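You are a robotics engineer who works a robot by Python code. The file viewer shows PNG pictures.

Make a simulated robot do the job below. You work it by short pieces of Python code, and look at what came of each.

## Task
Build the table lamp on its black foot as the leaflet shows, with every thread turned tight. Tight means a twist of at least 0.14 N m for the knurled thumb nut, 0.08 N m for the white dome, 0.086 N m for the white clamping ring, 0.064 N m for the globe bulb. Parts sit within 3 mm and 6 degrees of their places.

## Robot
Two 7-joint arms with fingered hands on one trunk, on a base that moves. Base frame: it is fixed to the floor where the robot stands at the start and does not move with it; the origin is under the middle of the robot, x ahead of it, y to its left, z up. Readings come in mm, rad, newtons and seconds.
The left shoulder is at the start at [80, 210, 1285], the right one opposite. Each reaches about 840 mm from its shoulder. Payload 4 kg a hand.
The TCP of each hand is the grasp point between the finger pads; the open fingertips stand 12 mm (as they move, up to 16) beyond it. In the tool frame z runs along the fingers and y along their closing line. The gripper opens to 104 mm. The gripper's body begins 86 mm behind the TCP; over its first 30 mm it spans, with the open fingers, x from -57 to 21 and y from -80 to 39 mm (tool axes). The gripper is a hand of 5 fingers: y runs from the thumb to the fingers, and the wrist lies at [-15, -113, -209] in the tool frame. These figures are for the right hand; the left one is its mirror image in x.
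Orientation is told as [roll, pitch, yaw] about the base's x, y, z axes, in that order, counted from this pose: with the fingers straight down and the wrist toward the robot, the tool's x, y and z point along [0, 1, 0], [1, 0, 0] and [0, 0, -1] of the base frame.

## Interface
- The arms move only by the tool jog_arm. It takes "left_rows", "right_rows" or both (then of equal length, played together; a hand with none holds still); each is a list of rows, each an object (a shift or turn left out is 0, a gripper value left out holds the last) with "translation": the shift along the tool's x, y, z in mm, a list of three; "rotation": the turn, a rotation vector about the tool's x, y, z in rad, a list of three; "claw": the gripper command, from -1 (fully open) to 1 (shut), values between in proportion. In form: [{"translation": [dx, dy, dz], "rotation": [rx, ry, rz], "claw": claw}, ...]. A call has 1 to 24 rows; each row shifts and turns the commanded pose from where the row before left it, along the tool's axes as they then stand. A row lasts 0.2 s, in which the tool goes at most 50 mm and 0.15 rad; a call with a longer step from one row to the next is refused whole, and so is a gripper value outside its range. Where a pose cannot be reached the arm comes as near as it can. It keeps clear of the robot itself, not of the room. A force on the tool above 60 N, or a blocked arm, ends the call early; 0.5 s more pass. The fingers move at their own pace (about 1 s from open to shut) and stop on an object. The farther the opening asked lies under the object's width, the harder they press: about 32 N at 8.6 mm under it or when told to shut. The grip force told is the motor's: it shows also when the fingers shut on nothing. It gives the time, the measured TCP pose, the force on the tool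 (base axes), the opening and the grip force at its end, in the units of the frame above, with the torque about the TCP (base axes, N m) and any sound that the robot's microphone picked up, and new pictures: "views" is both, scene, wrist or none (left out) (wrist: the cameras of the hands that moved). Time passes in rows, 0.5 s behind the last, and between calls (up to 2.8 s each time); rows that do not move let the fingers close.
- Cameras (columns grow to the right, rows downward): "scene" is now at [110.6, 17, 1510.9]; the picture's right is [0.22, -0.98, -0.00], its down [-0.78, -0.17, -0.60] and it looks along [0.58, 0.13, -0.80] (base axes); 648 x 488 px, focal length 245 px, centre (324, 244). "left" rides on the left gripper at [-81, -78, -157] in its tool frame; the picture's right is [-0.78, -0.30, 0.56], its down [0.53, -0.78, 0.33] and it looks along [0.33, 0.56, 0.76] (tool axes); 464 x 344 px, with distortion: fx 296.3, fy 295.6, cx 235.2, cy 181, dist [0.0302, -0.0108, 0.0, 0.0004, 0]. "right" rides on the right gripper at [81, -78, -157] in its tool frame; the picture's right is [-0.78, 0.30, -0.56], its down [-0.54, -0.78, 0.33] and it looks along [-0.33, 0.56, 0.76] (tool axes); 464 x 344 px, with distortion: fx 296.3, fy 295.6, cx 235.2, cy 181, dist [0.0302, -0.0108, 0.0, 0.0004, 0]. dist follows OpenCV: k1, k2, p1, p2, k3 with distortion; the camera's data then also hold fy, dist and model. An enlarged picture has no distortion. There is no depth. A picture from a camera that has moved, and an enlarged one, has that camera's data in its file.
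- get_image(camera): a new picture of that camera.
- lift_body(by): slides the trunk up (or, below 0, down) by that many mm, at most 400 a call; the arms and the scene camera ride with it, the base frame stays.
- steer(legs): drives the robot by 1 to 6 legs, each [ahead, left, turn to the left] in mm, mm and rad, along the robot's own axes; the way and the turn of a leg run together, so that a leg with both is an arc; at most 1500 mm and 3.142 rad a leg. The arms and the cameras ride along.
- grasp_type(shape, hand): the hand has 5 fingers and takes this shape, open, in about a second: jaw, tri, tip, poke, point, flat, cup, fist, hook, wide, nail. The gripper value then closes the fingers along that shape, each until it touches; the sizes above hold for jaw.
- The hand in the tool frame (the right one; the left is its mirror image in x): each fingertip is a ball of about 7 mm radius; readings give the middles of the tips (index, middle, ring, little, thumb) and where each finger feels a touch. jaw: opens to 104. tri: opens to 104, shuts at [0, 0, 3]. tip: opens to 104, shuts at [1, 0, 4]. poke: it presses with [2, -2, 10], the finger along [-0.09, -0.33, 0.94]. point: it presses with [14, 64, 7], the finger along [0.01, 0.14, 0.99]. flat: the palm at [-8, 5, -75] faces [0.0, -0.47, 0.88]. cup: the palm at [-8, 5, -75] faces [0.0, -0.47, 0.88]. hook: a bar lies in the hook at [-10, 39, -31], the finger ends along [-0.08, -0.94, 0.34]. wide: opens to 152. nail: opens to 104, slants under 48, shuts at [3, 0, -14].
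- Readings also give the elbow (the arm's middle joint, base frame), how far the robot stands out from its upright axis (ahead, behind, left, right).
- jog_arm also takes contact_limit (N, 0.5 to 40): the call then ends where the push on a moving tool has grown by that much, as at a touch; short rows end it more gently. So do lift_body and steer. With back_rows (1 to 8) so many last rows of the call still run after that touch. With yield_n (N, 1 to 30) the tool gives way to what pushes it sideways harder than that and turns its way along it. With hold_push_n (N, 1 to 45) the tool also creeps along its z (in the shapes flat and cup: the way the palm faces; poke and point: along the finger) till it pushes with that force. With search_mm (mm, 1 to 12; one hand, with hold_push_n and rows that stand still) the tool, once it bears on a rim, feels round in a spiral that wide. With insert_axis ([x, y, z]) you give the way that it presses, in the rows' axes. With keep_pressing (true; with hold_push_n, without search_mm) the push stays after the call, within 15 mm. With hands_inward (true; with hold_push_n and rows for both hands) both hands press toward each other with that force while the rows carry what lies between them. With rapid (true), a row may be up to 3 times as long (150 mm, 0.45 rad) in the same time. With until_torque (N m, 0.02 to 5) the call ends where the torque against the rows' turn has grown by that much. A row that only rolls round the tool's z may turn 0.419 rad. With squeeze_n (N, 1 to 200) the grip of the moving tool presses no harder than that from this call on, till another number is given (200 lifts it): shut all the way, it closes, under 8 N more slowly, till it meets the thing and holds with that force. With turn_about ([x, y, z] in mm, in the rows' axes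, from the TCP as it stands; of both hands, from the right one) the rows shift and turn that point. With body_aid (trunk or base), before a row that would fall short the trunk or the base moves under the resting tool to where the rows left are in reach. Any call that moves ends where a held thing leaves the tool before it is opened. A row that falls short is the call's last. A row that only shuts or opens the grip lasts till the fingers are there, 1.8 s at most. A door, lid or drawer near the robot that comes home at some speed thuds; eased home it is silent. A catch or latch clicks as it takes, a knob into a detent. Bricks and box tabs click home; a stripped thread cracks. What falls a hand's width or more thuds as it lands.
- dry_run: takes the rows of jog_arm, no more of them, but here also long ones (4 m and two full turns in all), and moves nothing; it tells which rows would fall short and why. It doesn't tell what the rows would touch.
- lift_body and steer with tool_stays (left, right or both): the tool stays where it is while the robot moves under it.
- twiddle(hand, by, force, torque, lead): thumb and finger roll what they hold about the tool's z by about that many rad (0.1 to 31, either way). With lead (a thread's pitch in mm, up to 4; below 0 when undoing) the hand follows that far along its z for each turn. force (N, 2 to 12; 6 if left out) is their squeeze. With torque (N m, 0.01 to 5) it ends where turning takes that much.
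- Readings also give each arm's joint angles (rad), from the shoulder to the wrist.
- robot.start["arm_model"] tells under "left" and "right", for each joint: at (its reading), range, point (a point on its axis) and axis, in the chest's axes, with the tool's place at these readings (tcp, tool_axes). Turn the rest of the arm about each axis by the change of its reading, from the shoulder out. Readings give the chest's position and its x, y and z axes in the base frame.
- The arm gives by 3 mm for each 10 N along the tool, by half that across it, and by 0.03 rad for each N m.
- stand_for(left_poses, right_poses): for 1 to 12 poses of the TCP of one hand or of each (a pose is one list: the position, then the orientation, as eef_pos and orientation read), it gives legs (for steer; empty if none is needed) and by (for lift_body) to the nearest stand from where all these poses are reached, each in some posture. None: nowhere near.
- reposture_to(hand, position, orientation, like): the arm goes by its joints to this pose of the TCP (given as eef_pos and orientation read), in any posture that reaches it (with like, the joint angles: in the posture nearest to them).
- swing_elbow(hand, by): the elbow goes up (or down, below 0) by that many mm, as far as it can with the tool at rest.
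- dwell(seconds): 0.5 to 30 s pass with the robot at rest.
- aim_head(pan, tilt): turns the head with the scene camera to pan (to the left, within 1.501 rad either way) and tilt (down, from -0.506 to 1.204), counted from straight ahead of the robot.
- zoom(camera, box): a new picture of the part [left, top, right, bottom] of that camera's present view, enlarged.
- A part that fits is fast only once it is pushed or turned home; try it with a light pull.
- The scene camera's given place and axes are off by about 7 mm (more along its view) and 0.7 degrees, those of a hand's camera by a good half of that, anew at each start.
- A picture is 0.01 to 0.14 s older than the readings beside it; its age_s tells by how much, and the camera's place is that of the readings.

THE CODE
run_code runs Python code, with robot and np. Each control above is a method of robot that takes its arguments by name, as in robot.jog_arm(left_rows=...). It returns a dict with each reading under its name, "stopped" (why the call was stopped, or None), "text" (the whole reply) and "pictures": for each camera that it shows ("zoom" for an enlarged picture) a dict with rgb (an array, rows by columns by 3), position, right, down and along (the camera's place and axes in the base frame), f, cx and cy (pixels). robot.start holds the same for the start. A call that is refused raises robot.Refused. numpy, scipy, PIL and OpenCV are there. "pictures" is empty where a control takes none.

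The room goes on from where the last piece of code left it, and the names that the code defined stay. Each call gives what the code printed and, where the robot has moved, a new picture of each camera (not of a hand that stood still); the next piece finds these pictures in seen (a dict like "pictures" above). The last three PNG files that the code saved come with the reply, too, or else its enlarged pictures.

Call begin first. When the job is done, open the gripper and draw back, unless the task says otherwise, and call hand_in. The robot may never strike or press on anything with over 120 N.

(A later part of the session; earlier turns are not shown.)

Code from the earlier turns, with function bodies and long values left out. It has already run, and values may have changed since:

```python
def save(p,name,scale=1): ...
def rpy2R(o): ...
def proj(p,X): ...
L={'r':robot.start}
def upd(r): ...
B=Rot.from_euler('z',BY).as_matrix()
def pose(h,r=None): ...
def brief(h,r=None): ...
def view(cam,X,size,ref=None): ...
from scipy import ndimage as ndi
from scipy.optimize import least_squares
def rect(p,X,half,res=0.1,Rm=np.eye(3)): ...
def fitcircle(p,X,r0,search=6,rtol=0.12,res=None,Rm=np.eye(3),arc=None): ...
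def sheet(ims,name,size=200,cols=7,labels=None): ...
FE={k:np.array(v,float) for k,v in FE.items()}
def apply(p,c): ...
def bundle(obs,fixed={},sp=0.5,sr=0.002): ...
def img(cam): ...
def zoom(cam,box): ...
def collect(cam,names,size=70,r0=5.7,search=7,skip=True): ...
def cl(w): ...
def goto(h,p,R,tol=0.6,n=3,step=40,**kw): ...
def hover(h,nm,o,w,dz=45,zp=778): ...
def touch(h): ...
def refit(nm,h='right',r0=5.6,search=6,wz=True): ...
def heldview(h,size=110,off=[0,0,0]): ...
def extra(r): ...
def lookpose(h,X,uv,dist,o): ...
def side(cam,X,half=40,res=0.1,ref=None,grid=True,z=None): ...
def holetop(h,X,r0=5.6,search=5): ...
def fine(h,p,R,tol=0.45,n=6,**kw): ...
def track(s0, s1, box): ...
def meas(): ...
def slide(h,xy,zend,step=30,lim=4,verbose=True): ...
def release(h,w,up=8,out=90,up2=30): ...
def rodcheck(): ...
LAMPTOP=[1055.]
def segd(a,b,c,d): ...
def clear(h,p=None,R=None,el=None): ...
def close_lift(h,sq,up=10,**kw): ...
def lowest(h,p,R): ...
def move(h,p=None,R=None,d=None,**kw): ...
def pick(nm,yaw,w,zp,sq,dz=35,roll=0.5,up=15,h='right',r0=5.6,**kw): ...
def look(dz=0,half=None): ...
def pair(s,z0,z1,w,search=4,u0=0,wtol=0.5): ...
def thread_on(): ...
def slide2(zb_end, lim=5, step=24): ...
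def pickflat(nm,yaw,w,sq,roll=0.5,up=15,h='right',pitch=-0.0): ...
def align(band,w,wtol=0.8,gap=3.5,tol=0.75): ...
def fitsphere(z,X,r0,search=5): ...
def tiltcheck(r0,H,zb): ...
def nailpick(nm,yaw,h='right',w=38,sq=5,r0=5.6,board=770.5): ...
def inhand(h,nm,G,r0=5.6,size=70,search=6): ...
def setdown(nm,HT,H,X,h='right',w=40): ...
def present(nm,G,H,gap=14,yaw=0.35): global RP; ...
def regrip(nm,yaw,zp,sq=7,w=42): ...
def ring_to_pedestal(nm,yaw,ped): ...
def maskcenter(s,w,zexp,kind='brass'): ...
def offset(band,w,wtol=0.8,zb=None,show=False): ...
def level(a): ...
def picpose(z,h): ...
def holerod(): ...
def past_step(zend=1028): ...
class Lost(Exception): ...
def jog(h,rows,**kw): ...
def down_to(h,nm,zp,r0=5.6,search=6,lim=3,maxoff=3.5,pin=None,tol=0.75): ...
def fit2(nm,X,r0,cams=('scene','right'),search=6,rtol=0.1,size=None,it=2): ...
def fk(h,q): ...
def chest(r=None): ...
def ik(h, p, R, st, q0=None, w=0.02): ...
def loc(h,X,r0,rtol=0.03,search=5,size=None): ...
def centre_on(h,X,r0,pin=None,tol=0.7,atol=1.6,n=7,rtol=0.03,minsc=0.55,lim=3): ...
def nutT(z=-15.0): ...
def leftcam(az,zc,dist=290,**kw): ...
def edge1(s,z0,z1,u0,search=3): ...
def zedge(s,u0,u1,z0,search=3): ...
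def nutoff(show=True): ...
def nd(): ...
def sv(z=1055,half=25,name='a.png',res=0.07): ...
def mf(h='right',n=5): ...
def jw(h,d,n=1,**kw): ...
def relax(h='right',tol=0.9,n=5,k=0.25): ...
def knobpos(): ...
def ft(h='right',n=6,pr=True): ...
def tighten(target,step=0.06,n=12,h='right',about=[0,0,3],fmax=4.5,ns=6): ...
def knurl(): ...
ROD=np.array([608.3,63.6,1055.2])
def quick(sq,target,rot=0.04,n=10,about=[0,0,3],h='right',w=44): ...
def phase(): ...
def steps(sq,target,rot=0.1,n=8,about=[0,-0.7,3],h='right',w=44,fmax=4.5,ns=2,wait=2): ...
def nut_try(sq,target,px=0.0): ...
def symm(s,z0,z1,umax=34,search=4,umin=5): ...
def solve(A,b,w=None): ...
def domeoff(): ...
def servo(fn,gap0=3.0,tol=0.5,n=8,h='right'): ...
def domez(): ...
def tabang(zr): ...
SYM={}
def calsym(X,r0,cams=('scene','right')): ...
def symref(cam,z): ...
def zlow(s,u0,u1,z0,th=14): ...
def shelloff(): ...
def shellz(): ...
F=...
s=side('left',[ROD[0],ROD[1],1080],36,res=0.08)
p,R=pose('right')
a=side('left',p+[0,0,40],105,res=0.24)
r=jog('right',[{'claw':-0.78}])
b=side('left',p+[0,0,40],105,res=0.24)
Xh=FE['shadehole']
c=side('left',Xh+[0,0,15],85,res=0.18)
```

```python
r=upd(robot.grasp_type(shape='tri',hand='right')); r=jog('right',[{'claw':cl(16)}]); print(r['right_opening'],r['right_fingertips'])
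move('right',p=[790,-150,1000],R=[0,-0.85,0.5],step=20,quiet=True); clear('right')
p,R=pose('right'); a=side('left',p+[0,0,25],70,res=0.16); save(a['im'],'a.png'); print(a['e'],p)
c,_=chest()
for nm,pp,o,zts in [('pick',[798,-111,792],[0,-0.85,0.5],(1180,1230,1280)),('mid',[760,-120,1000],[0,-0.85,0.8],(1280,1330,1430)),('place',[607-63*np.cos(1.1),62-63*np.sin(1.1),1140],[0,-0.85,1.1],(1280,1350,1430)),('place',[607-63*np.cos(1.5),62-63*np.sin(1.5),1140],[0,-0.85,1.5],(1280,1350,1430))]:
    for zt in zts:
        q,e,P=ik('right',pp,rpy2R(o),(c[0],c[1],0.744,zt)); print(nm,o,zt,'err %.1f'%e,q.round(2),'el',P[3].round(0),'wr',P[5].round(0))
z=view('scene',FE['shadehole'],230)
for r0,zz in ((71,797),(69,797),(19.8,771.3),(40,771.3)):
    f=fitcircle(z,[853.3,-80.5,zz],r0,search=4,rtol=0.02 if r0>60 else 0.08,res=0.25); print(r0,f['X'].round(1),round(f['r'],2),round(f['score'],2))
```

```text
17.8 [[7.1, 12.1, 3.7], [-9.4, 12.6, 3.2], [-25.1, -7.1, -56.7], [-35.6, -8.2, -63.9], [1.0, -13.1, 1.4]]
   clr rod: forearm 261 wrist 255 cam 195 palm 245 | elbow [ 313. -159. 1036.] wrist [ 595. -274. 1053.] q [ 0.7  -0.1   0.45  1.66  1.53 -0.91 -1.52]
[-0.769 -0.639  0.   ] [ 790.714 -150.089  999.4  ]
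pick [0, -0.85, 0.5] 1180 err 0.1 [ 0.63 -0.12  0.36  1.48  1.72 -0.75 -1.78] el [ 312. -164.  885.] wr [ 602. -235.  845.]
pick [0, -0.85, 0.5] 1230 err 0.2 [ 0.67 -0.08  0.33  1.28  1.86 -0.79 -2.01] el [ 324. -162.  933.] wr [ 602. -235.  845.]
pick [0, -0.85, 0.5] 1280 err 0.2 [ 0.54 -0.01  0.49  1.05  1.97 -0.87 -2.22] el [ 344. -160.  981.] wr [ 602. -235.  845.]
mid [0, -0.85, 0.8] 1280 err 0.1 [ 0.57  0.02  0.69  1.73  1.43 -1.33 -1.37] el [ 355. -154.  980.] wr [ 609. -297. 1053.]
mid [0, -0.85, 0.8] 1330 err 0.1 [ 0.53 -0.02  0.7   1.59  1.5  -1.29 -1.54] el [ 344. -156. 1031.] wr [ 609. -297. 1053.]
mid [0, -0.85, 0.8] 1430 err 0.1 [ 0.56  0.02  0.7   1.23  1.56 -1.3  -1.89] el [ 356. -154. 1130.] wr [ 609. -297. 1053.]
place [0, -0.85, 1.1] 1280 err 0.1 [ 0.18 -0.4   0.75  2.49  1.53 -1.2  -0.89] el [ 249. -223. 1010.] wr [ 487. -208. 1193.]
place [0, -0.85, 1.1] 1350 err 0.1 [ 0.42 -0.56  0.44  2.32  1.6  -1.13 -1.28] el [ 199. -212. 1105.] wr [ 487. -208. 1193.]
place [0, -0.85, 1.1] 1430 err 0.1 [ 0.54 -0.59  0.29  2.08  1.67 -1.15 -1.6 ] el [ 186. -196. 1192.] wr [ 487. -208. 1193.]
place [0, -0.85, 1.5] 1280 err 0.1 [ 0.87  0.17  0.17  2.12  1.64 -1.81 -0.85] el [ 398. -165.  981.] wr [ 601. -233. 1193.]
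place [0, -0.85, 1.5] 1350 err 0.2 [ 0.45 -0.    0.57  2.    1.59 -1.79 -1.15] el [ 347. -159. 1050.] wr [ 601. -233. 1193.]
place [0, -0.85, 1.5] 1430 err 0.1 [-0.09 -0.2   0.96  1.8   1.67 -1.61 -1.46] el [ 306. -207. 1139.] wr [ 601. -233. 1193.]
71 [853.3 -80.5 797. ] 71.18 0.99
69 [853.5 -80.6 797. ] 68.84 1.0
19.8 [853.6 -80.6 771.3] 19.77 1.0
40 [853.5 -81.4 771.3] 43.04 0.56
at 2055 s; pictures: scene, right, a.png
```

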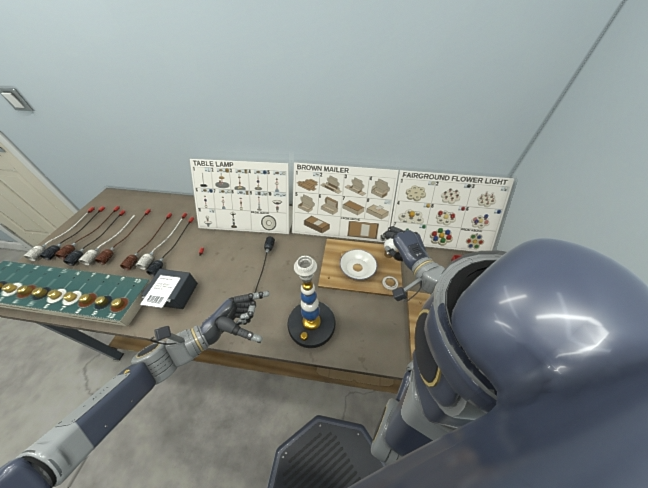

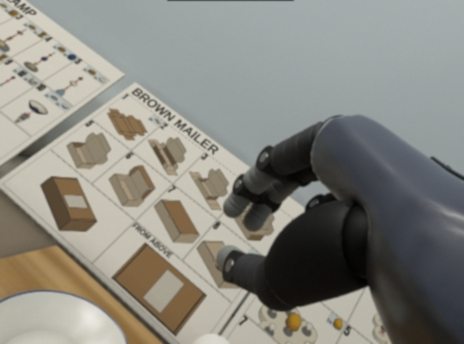

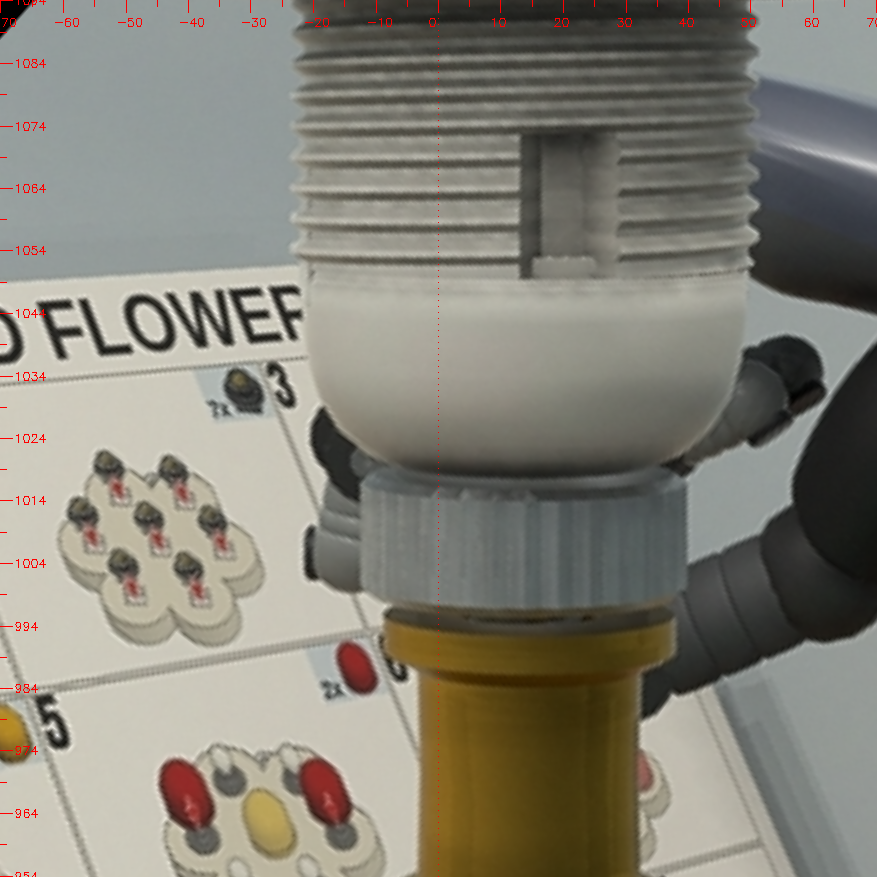

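```python
leftcam(112,1040,dist=300)
r=upd(robot.lift_body(by=-100,tool_stays='both')); extra(r); brief('left')
SH=np.array([853.4,-80.55,0]); yaw=0.5; Rt=rpy2R([0,-0.8,yaw]); u_=np.array([np.cos(yaw),np.sin(yaw),0])
Wp=SH-61.3*u_+[0,0,788.5]; tgS=Wp-Rt@np.array([-0.3,-3.0,2.5]); print(tgS)
pre=tgS-Rt[:,2]*28
move('right',p=pre+[0,0,70],R=Rt,step=20,quiet=True); clear('right')
move('right',p=pre,R=Rt,step=8,contact_limit=3); clear('right')
p,R=pose('right'); a=side('left',Wp+[0,0,10],55,res=0.12); save(a['im'],'a.png'); print(a['e'])
save(view('right',Wp,110),'b.png',1.5)
```

```text
l t 2056.8 p [549.9 189.8 944.5] o [-1.453  0.004 -0.141] F [-1.1  0.3 -0.1] T [ 0.    0.01 -0.01] open 98.7 gf 0.0 stop None
   clr rod: forearm 320 wrist 261 cam 286 palm 192 | elbow [ 260.  299. 1146.] wrist [467. 413. 955.] q [-0.11  0.9  -1.72  0.04 -0.    1.57  2.39]
l t 2058.9 p [550.2 190.2 944.5] o [-1.451 -0.002 -0.14 ] F [-0.9  0.9 -0.1] T [ 0.01  0.02 -0.01] open 98.7 gf 0.0 stop None
[ 799.721 -109.533  792.394]
   clr rod: forearm 246 wrist 221 cam 164 palm 212 | elbow [ 291. -175.  943.] wrist [ 588. -241.  944.] q [ 0.47 -0.19  0.51  1.69  1.54 -0.74 -1.51]
r t 2064.0 p [ 784.  -118.5  813. ] o [-0.  -0.8  0.5] F [-0.5 -0.6 -0.2] T [-0.04 -0.01 -0.01] open 18.6 gf 0.0 stop None
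   clr rod: forearm 244 wrist 222 cam 163 palm 214 | elbow [ 303. -172.  938.] wrist [ 590. -241.  878.] q [ 0.49 -0.15  0.48  1.44  1.76 -0.75 -1.83]
[-0.826 -0.563  0.   ]
at 2064 s; pictures: scene, right, left, a.png, b.png
```

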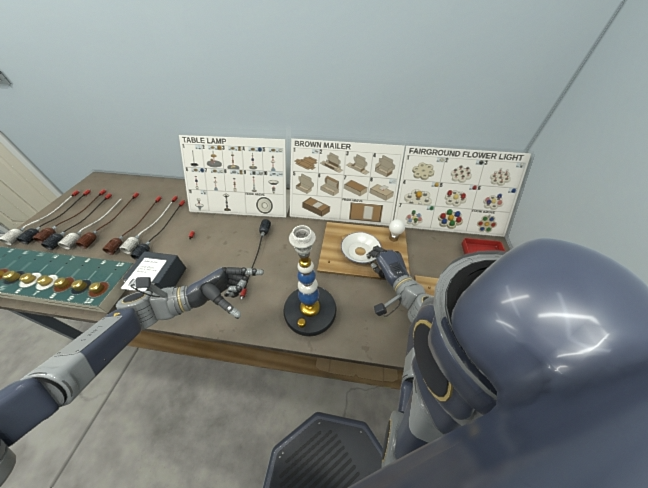

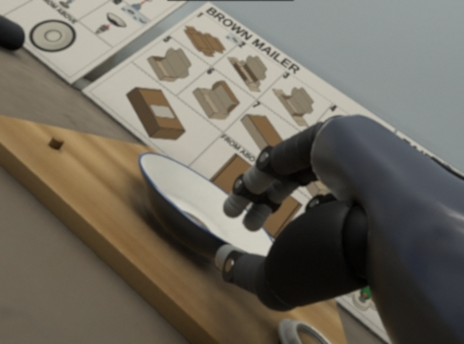

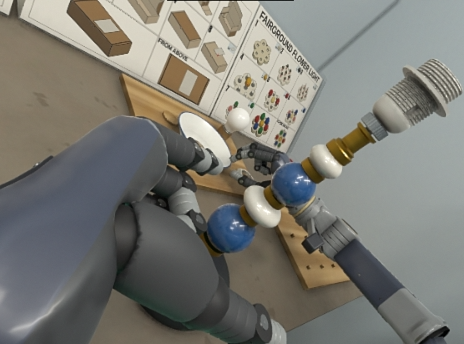

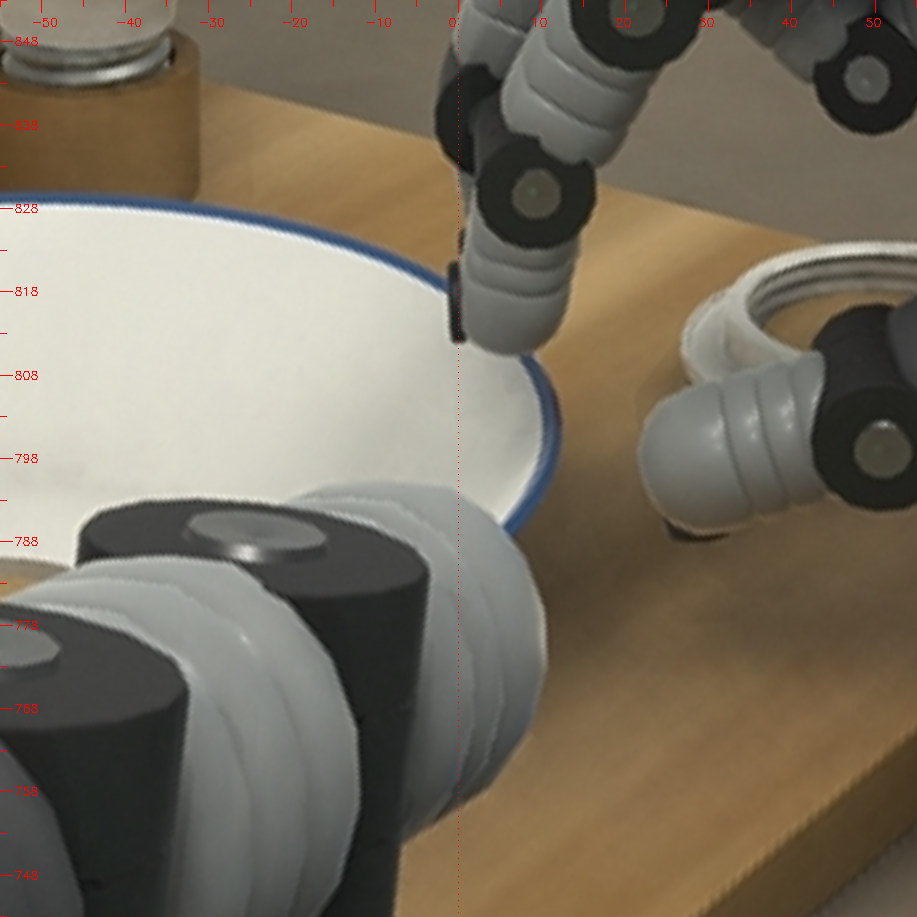

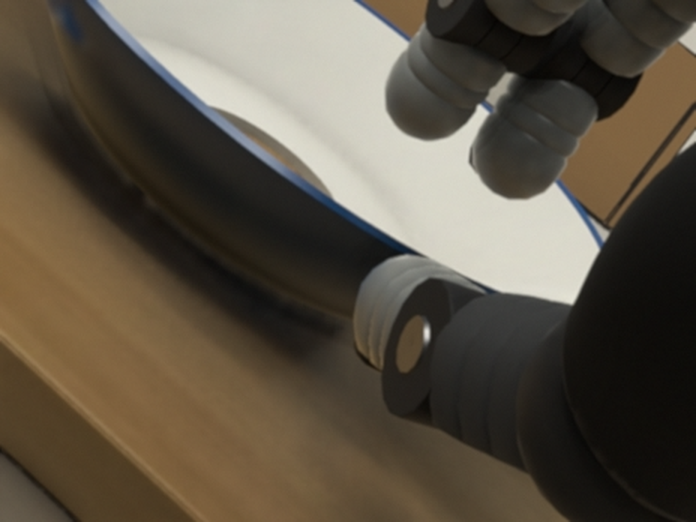

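```python
r=jog('right',[{'translation':[0,1.8/9,26.5/9]}]*9,contact_limit=2); brief('right'); touch('right')
a=side('left',Wp+[0,0,5],45,res=0.1); save(a['im'],'a.png')
save(view('right',Wp,90),'b.png',1.5)
f=fitcircle(view('scene',FE['shadehole'],230),[853.3,-80.5,771.3],19.8,search=4,rtol=0.03,res=0.2); print(f['X'].round(1),f['score'])
```

```text
r t 2066.1 p [ 800.4 -111.6  795.4] o [ 0.002 -0.8    0.498] F [-0.9 -0.1  0.5] T [ 0.   -0.02  0.01] open 18.6 gf 0.1 stop None
   touch None tips [9.1, 14.3, 3.9] [-0.7, -16.1, 2.6]
[853.8 -80.6 771.3] 0.8601418733596802
at 2066 s; pictures: scene, right, a.png, b.png
```

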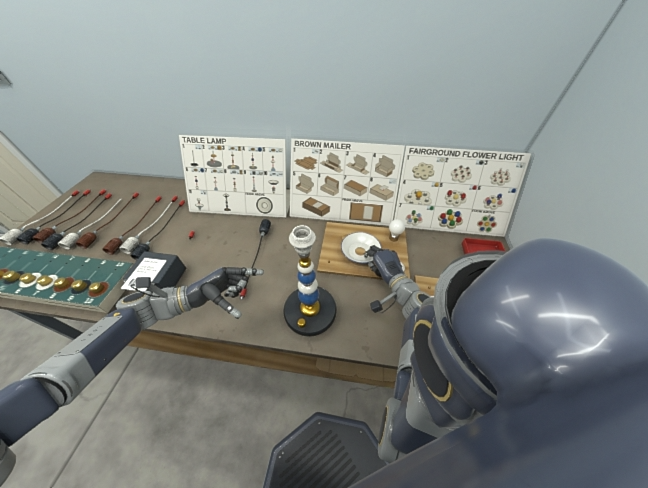

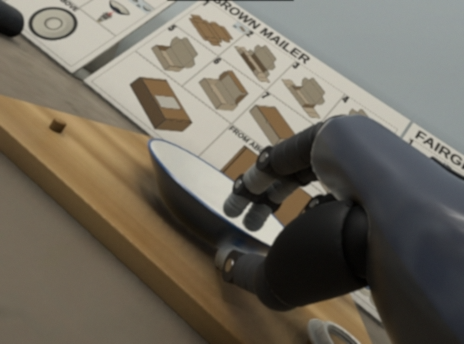

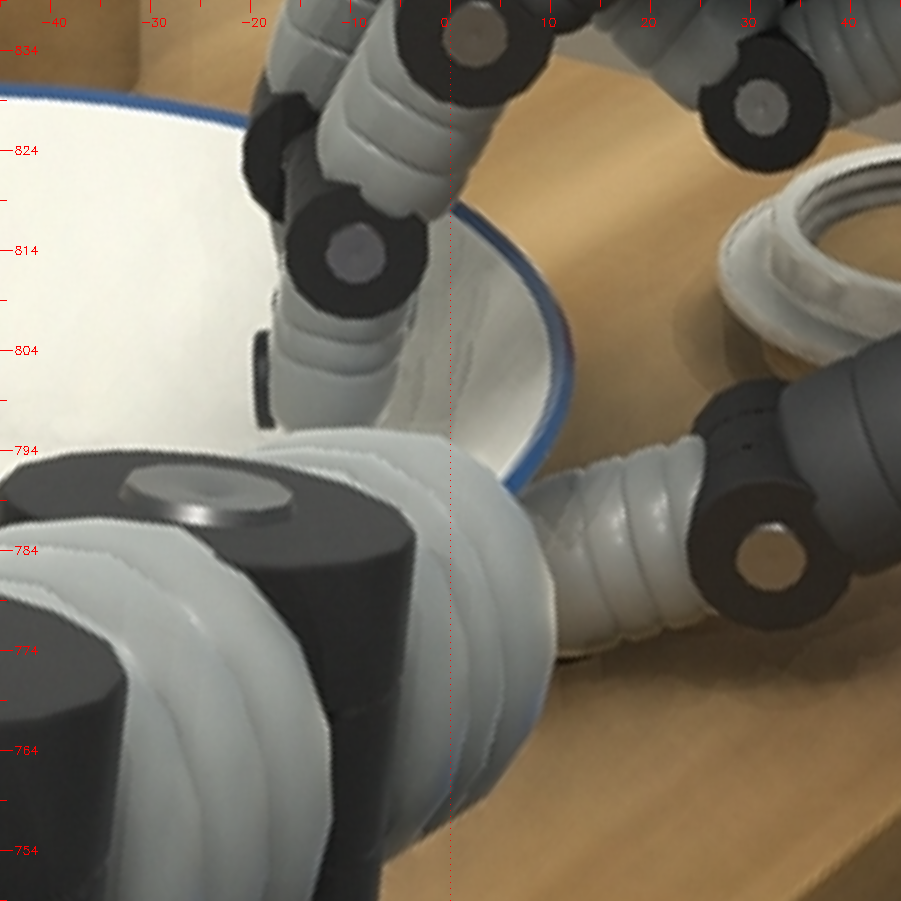

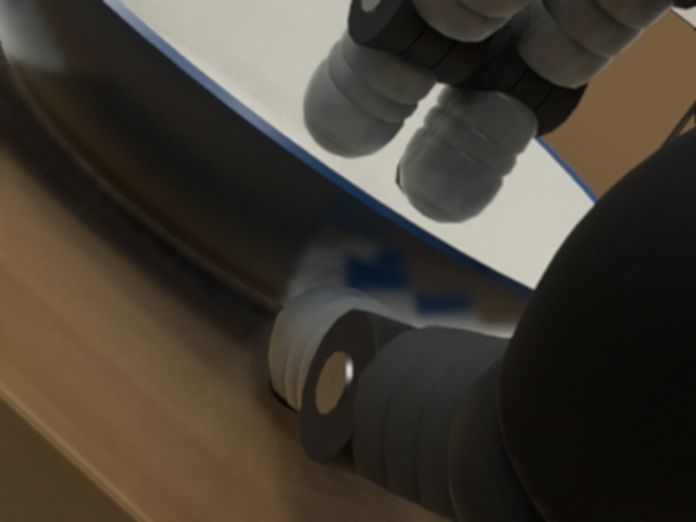

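```python
jog('right',[{'translation':[0,-2.8,0.6]}],contact_limit=2); r=jog('right',[{'claw':cl(10.5)}],squeeze_n=16); touch('right'); brief('right')
jog('right',[{'translation':[0,-3.0,0.6]}],contact_limit=2); r=jog('right',[{'claw':cl(5)}]); touch('right'); brief('right')
jog('right',[{'translation':[0,-1.0,0.3]}],contact_limit=2); r=jog('right',[{'claw':1}]); jog('right',[{}]*4); touch('right'); brief('right')
a=side('left',Wp+[0,0,5],45,res=0.1); save(a['im'],'a.png')
save(view('right',Wp,90),'b.png',1.5)
f=fitcircle(view('scene',FE['shadehole'],230),[853.3,-80.5,771.3],19.8,search=6,rtol=0.03,res=0.2); print(f['X'].round(1),f['score'])
```

```text
touch [None, [-8.8, 3.9, 1.3], None, None, [1.3, 0.3, 0.8]] tips [8.0, 10.1, 2.7] [1.5, -6.8, 1.0]
r t 2067.9 p [ 798.1 -110.   793.1] o [ 0.002 -0.8    0.5  ] F [ 0.2 -0.7 -0.1] T [-0.02 -0.    0.04] open 10.5 gf 3.1 stop None
r t 2068.9 p [ 798.9 -112.4  791.9] o [ 0.002 -0.8    0.498] F [-0.5  0.6  0.6] T [ 0.01 -0.02 -0.01] open 12.4 gf 0.0 stop stopped in row 1 (right hand): the held thing left the tool; the commanded pose is now the measured one
Traceback (most recent call last):
  File "code195", line 2, in <module>
    jog('right',[{'translation':[0,-3.0,0.6]}],contact_limit=2); r=jog('right',[{'claw':cl(5)}]); touch('right'); brief('right')
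    ~~~^^^^^^^^^^^^^^^^^^^^^^^^^^^^^^^^^^^^^^^^^^^^^^^^^^^^^^^^
  File "code107", line 5, in jog
    if r['stopped'] and 'left the tool' in r['stopped']: brief(h); raise Lost(r['stopped'])
                                                                   ^^^^^^^^^^^^^^^^^^^^^^^^
Lost: stopped in row 1 (right hand): the held thing left the tool; the commanded pose is now the measured one
at 2069 s; pictures: scene, right
```

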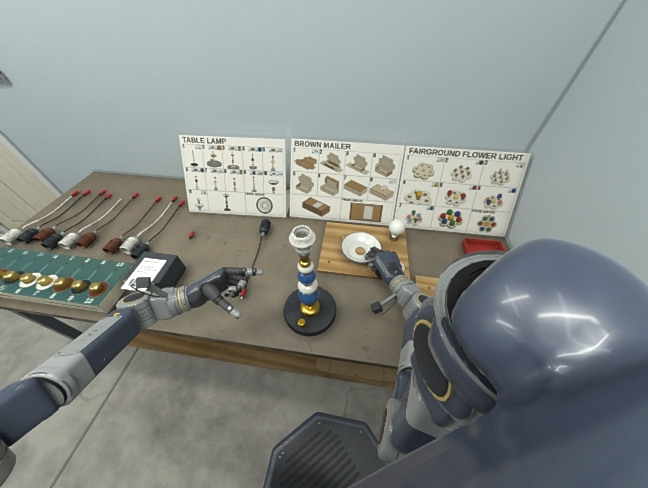

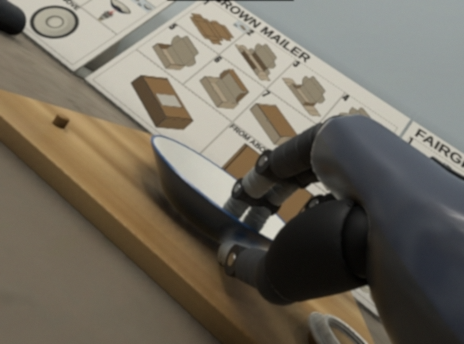

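```python
touch('right'); print(L['r']['right_fingertips'])
a=side('left',Wp+[0,0,5],45,res=0.1); save(a['im'],'a.png')
save(view('right',Wp,90),'b.png',1.5)
f=fitcircle(view('scene',FE['shadehole'],230),[853.3,-80.5,771.3],19.8,search=9,rtol=0.03,res=0.2); print(f['X'].round(1),f['score'])
```

```text
touch None tips [8.2, 12.1, 3.9] [-0.1, -12.2, 3.4]
[[8.2, 12.1, 3.9], [-9.0, 13.1, 4.5], [-24.3, -6.7, -55.8], [-37.0, -8.5, -62.6], [-0.1, -12.2, 3.4]]
[854.5 -80.9 771.3] 0.996198296546936
at 2069 s; pictures: a.png, b.png
```

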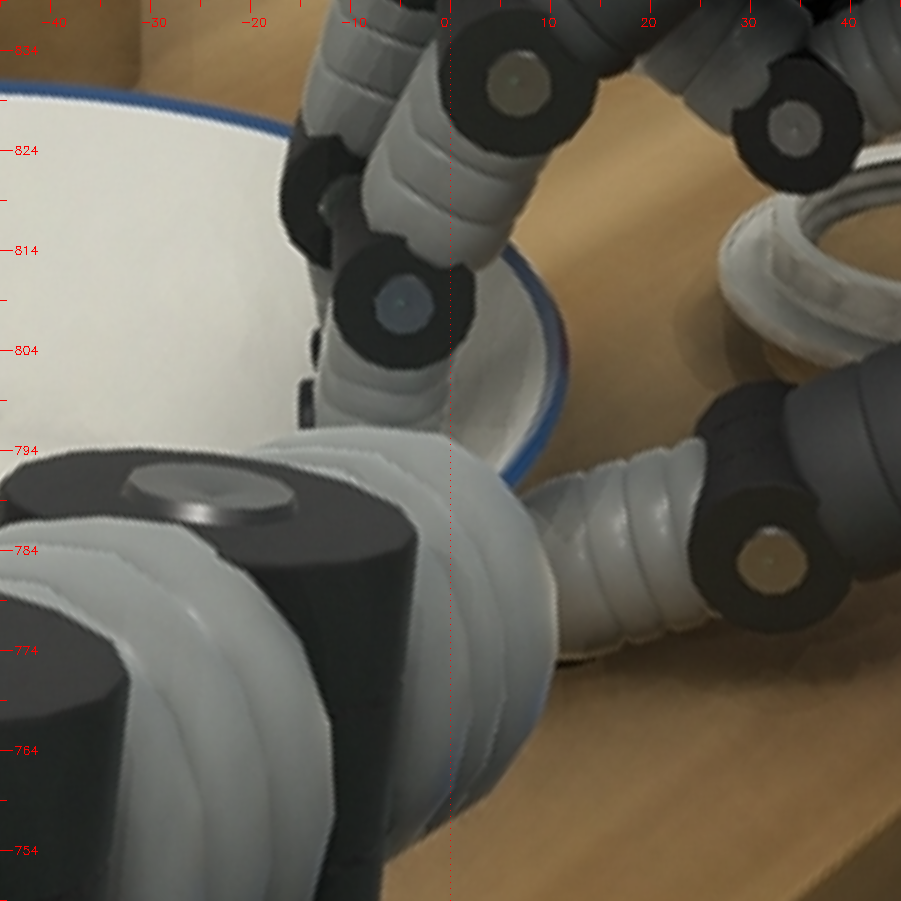

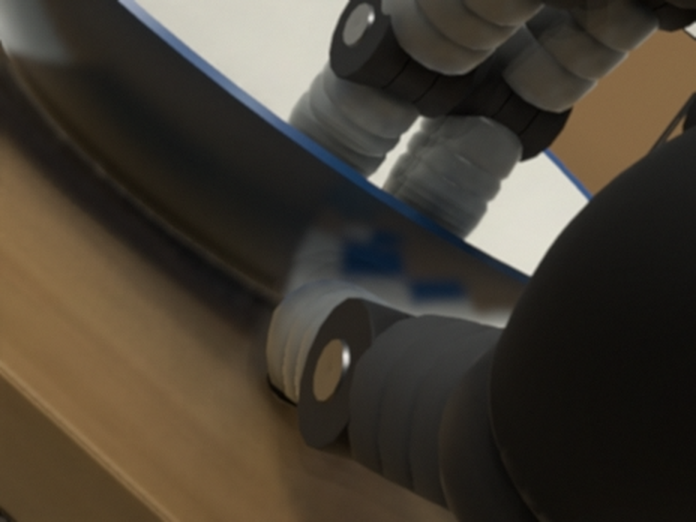

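```python
jog('right',[{'translation':[0,-0.5,1.5]}],contact_limit=2); r=jog('right',[{'claw':1}],squeeze_n=16); jog('right',[{}]*5); touch('right'); brief('right'); print(L['r']['right_fingertips'])
def fitplane(cams,X0,n0=(0,0,1),rr=68.85,hz=25.7,size=260,it=2,pr=True):
    # rim circle (white/blue edge) and hole circle fitted in 3D from several cameras
    zs=[view(c,X0+np.array(n0)*15,size) for c in cams]; x=np.r_[X0,n0[0],n0[1]].astype(float); th=np.linspace(0,2*np.pi,120,endpoint=False)
    def pts(x,r,h):
        n=np.array([x[3],x[4],np.sqrt(1-x[3]**2-x[4]**2)]); a=np.cross([0,1,0],n); a/=np.linalg.norm(a); b=np.cross(n,a)
        return x[:3]+h*n+r*(np.cos(th)[:,None]*a+np.sin(th)[:,None]*b)
    obs=[]
    for z in zs:
        rgb=z['rgb'].astype(np.float32); blue=np.clip(rgb[...,2]-rgb[...,0]-15,0,None)*(rgb.sum(2)<480); obs.append(blue>12)
    return zs,obs,pts
jw('right',[0,0,12],n=6); F=mf(); brief('right'); touch('right')
a=side('scene',SH+[0,0,800],95,res=0.22); save(view('scene',SH+[0,0,795],220),'a.png',1.5); save(view('right',SH+[0,0,795],260),'b.png',1.6)
```

```text
touch [[9.2, 2.8, 4.3], [-9.8, 4.3, 3.0], None, None, [0.5, 0.1, 2.9]] tips [7.9, 8.3, 4.2] [0.1, -5.2, 1.3]
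r t 2072.2 p [ 799.3 -111.7  790.3] o [ 0.002 -0.8    0.498] F [ 0.2  0.1 -0.2] T [ 0.01 -0.02 -0.02] open 3.3 gf 16.3 stop None
[[7.9, 8.3, 4.2], [-9.5, 8.2, 3.3], [-25.5, -4.4, -66.2], [-37.6, -4.8, -69.5], [0.1, -5.2, 1.3]]
   mean F [-0.09 -0.03 -0.73] p [ 798.5 -111.5  801.9]
r t 2074.8 p [ 798.5 -111.5  801.9] o [ 0.002 -0.802  0.498] F [ 0.1  0.2 -0.4] T [-0.02  0.07  0.02] open 3.9 gf 16.0 stop None
   touch [[8.8, 3.1, 2.2], [-9.9, 3.9, 2.3], None, None, [-0.7, 0.6, 2.1]] tips [7.5, 8.0, 2.7] [-0.7, -3.8, 1.9]
at 2075 s; pictures: scene, right, a.png, b.png
```

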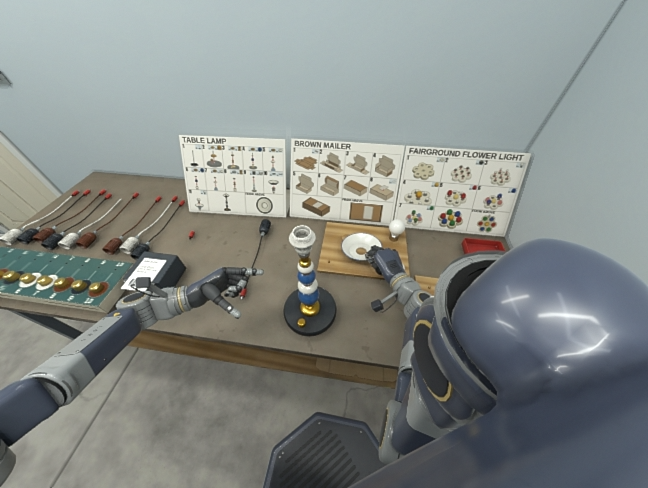

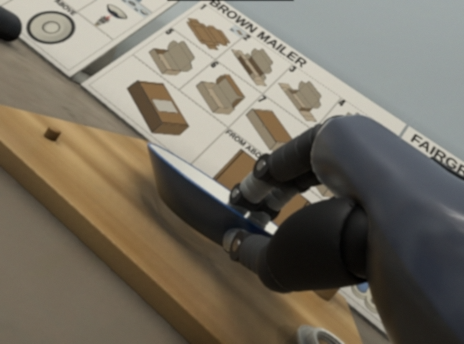

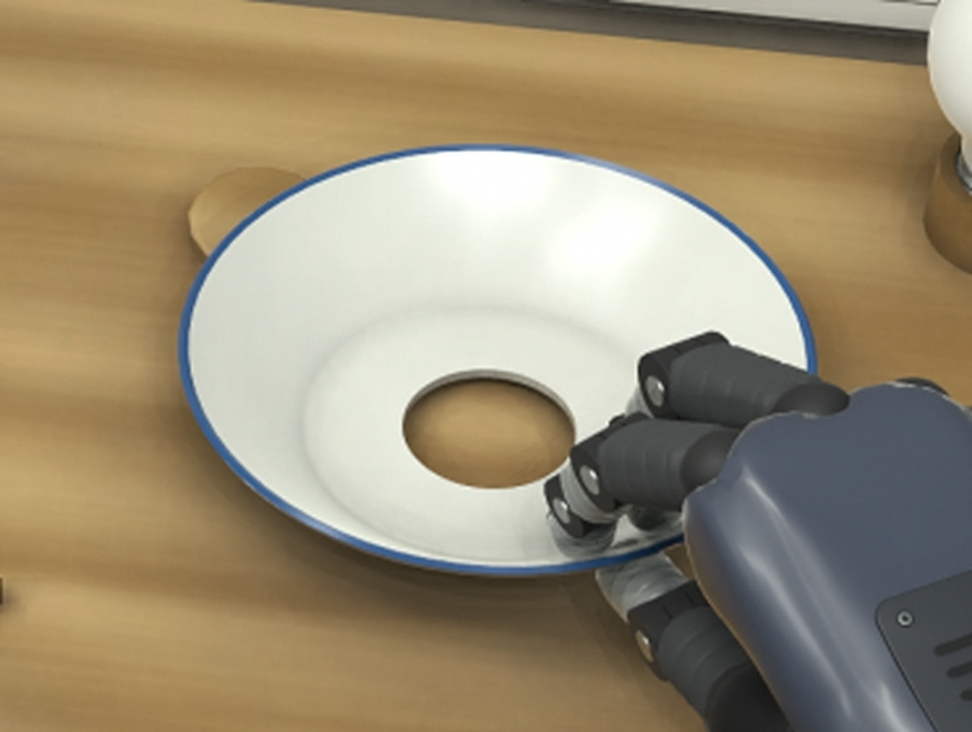

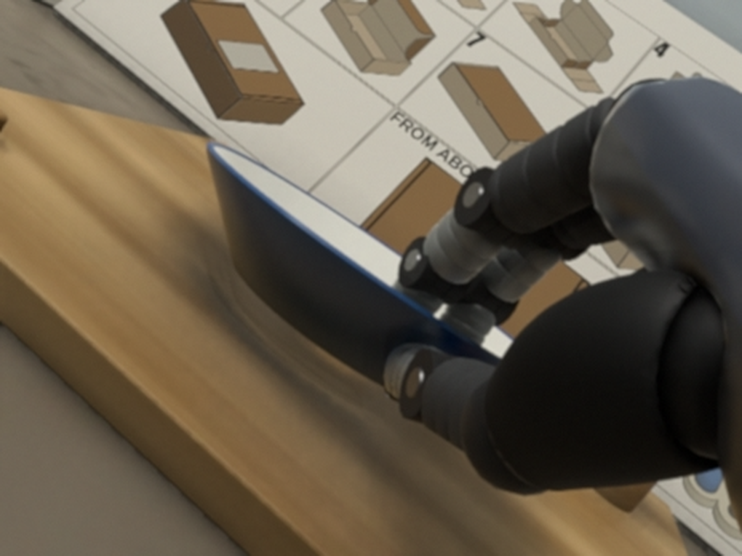

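```python
def circ(x,r,h,th):
    n=np.array([x[3],x[4],np.sqrt(1-x[3]**2-x[4]**2)]); a=np.cross([0,1,0],n); a/=np.linalg.norm(a); b=np.cross(n,a)
    return x[:3]+h*n+r*(np.cos(th)[:,None]*a+np.sin(th)[:,None]*b)
def shadefit(x0,cams=('scene',),size=230,pr=True):
    # x: rim centre and normal's x, y
    x=np.array(x0,float); zs=[view(c,x[:3],size) for c in cams]; th=np.linspace(0,2*np.pi,180,endpoint=False)
    for it,sr in enumerate((30,14,6,4)):
        obs=[]
        for z in zs:
            rgb=z['rgb'].astype(np.float32); uv=proj(z,circ(x,68.85,0,th)); tg_=np.roll(uv,-1,0)-np.roll(uv,1,0); nn=np.stack([tg_[:,1],-tg_[:,0]],1); nn/=np.linalg.norm(nn,axis=1)[:,None]
            nn*=np.sign(((uv-uv.mean(0))*nn).sum(1))[:,None]; t=np.arange(-sr-5,sr+5.01,0.25); P=uv[:,None]+t[None,:,None]*nn[:,None]
            ch=[ndi.map_coordinates(rgb[...,k],[P[...,1],P[...,0]],order=1,cval=0) for k in range(3)]; g=-ndi.gaussian_filter1d(ch[0],2.5,axis=1,order=1)
            bl=np.roll(ch[2]-ch[0],-9,1)>22; wh=np.roll(ch[0],10,1)>125; g=g*bl*wh; g[:,:20]=0; g[:,-20:]=0
            j=g.argmax(1); ok=g.max(1)>2; obs.append((z,P[np.arange(180),j][ok],nn[ok],th[ok]))
        def res(x):
            out=[]
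            for z,q,nn,t_ in obs:
                d=((q[:,0:1]-z['cx'])/z['f'])*z['right']+((q[:,1:2]-z['cy'])/z['f'])*z['down']+z['along']
                uv=proj(z,circ(x,68.85,0,np.linspace(0,2*np.pi,720))); D=((q[:,None]-uv[None])**2).sum(2); k=D.argmin(1); out.append(((q-uv[k])*nn).sum(1))
            return np.concatenate(out)
        sol=least_squares(res,x,loss='soft_l1',f_scale=0.6,x_scale=[1,1,1,.01,.01],diff_step=None); x=sol.x
    n=np.array([x[3],x[4],np.sqrt(1-x[3]**2-x[4]**2)]); hole=x[:3]-25.7*n
    if pr: print('   rim',x[:3].round(1),'tilt deg',np.degrees(x[3:]).round(1),'hole',hole.round(1),'n',[len(o[1]) for o in obs],'rms %.2f'%np.median(np.abs(sol.fun)))
    return x,hole,n,zs
xs,hole,n,_=shadefit([857,-79,803,0.1,0.05])
jw('right',[0,0,12],n=6); F=mf(); xs,hole,n,_=shadefit(xs+[0,0,8,0,0,])
upd(robot.dwell(seconds=6)); print(B.T@np.array(L['r']['right_mean force'])); xs,hole,n,zs=shadefit(xs); brief('right'); touch('right')
save(zs[0],'a.png',1.5); save(view('right',xs[:3],260),'b.png',1.6)
```

```text
code198:2: RuntimeWarning: invalid value encountered in sqrt
  n=np.array([x[3],x[4],np.sqrt(1-x[3]**2-x[4]**2)]); a=np.cross([0,1,0],n); a/=np.linalg.norm(a); b=np.cross(n,a)
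   rim [853.4 -81.8 802.3] tilt deg [6.3 3.3] hole [850.5 -83.3 776.8] n [144] rms 0.02
   mean F [ 0.24  0.16 -0.7 ] p [ 798.9 -112.8  812.8]
   rim [853.7 -81.6 806.2] tilt deg [11.9  7.5] hole [848.3 -85.  781.3] n [141] rms 0.01
[ 0.079 -0.091 -0.68 ]
   rim [854.3 -81.9 805.5] tilt deg [12.1  6.9] hole [848.8 -85.  780.5] n [140] rms 0.01
r t 2083.5 p [ 798.9 -112.8  812.8] o [ 0.002 -0.8    0.499] F [ 0.8  0.2 -0.4] T [-0.03  0.06 -0.04] open 3.4 gf 15.8 stop None
   touch [[9.0, 3.1, 1.9], [-9.4, 4.4, 2.3], None, None, [0.0, -0.3, 2.7]] tips [7.5, 8.0, 2.7] [0.4, -5.2, 2.5]
at 2084 s; pictures: scene, right, a.png, b.png
```

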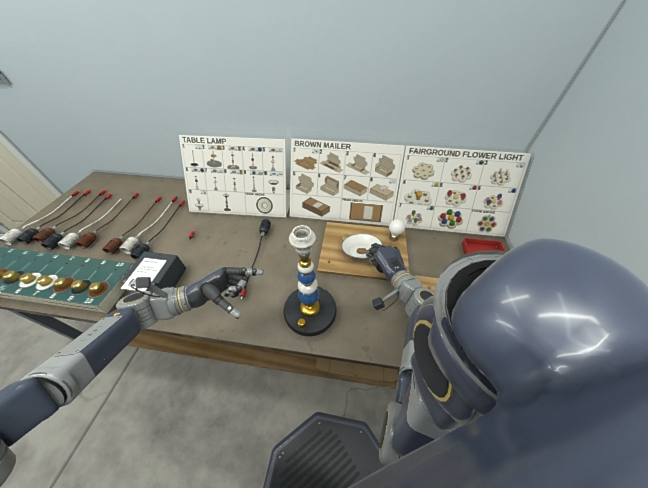

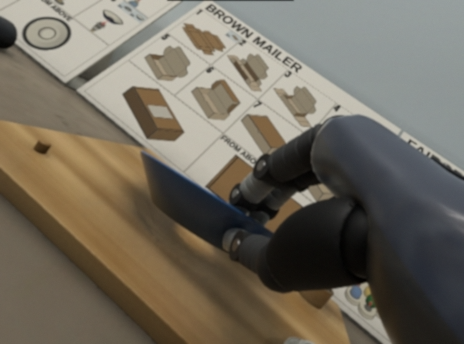

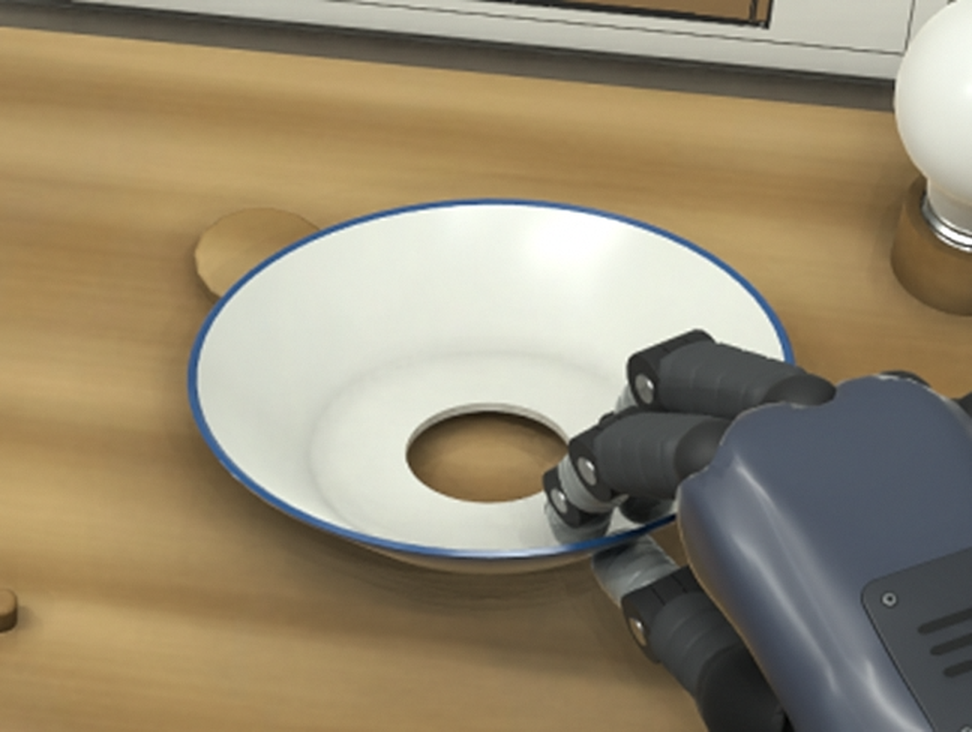

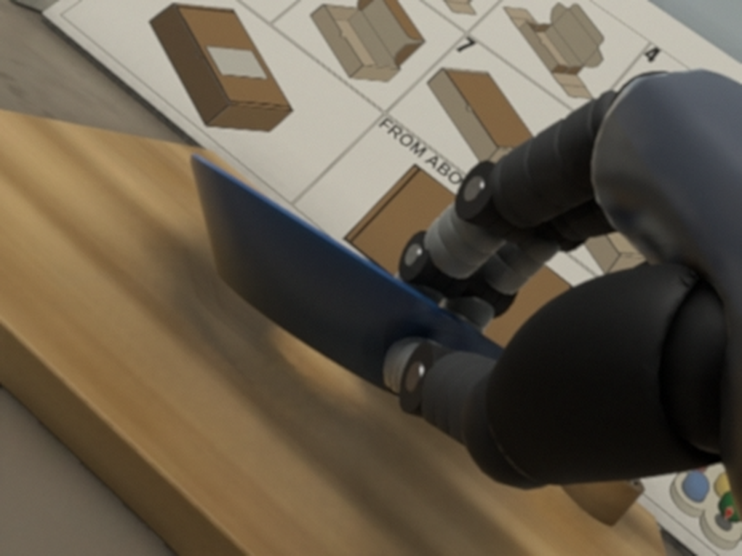

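```python
r=jog('right',[{'claw':1}],squeeze_n=22); jog('right',[{}]*5); brief('right'); touch('right'); xs,hole,n,zs=shadefit(xs)
def lowedge(hole,n): return hole[2]-2-43.5*np.hypot(n[0],n[1])
for i in range(4):
    jw('right',[0,0,6],n=3); F=mf(n=6); xs,hole,n,zs=shadefit(xs+[0,0,4,0,0]); print('   low edge %.1f'%lowedge(hole,n),L['r']['right_opening'],L['r']['right_gripper_force'])
    if lowedge(hole,n)>773 or np.hypot(n[0],n[1])>0.42: break
upd(robot.dwell(seconds=8)); print(B.T@np.array(L['r']['right_mean force'])); xs,hole,n,zs=shadefit(xs); brief('right'); touch('right')
save(zs[0],'a.png',1.5); p,R=pose('right'); a=side('left',p+[10,5,0],45,res=0.1); save(a['im'],'b.png')
```

```text
r t 2085.2 p [ 798.9 -112.8  812.8] o [ 0.002 -0.8    0.499] F [ 0.3  1.1 -1.5] T [-0.03  0.06 -0.03] open 2.5 gf 21.8 stop None
   touch [[10.2, 2.2, 1.6], [-8.3, 3.6, 1.7], None, None, [1.0, 0.2, 2.9]] tips [9.0, 7.2, 2.2] [-0.4, -4.0, 1.2]
   rim [854.  -82.6 806.2] tilt deg [11.2  8.4] hole [848.9 -86.3 781.3] n [140] rms 0.01
   mean F [ 0.1   0.05 -1.13] p [ 797.7 -113.7  820. ]
   rim [852.8 -82.3 812. ] tilt deg [11.8  7.9] hole [847.5 -85.9 787.1] n [138] rms 0.03
   low edge 774.3 1.8 22.1
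[ 0.047  0.055 -0.84 ]
   rim [853.2 -82.3 811.8] tilt deg [11.9  7.9] hole [847.8 -85.9 786.9] n [139] rms 0.01
r t 2095.4 p [ 797.7 -113.7  820. ] o [ 0.002 -0.8    0.499] F [-1.2  1.3 -0.7] T [0.   0.05 0.05] open 1.8 gf 21.8 stop None
   touch [[10.5, 3.0, 2.8], [-6.9, 3.9, 1.6], None, None, [1.4, 0.3, 3.9]] tips [9.0, 7.2, 2.2] [0.9, -5.1, 1.2]
at 2095 s; pictures: scene, right, a.png, b.png
```

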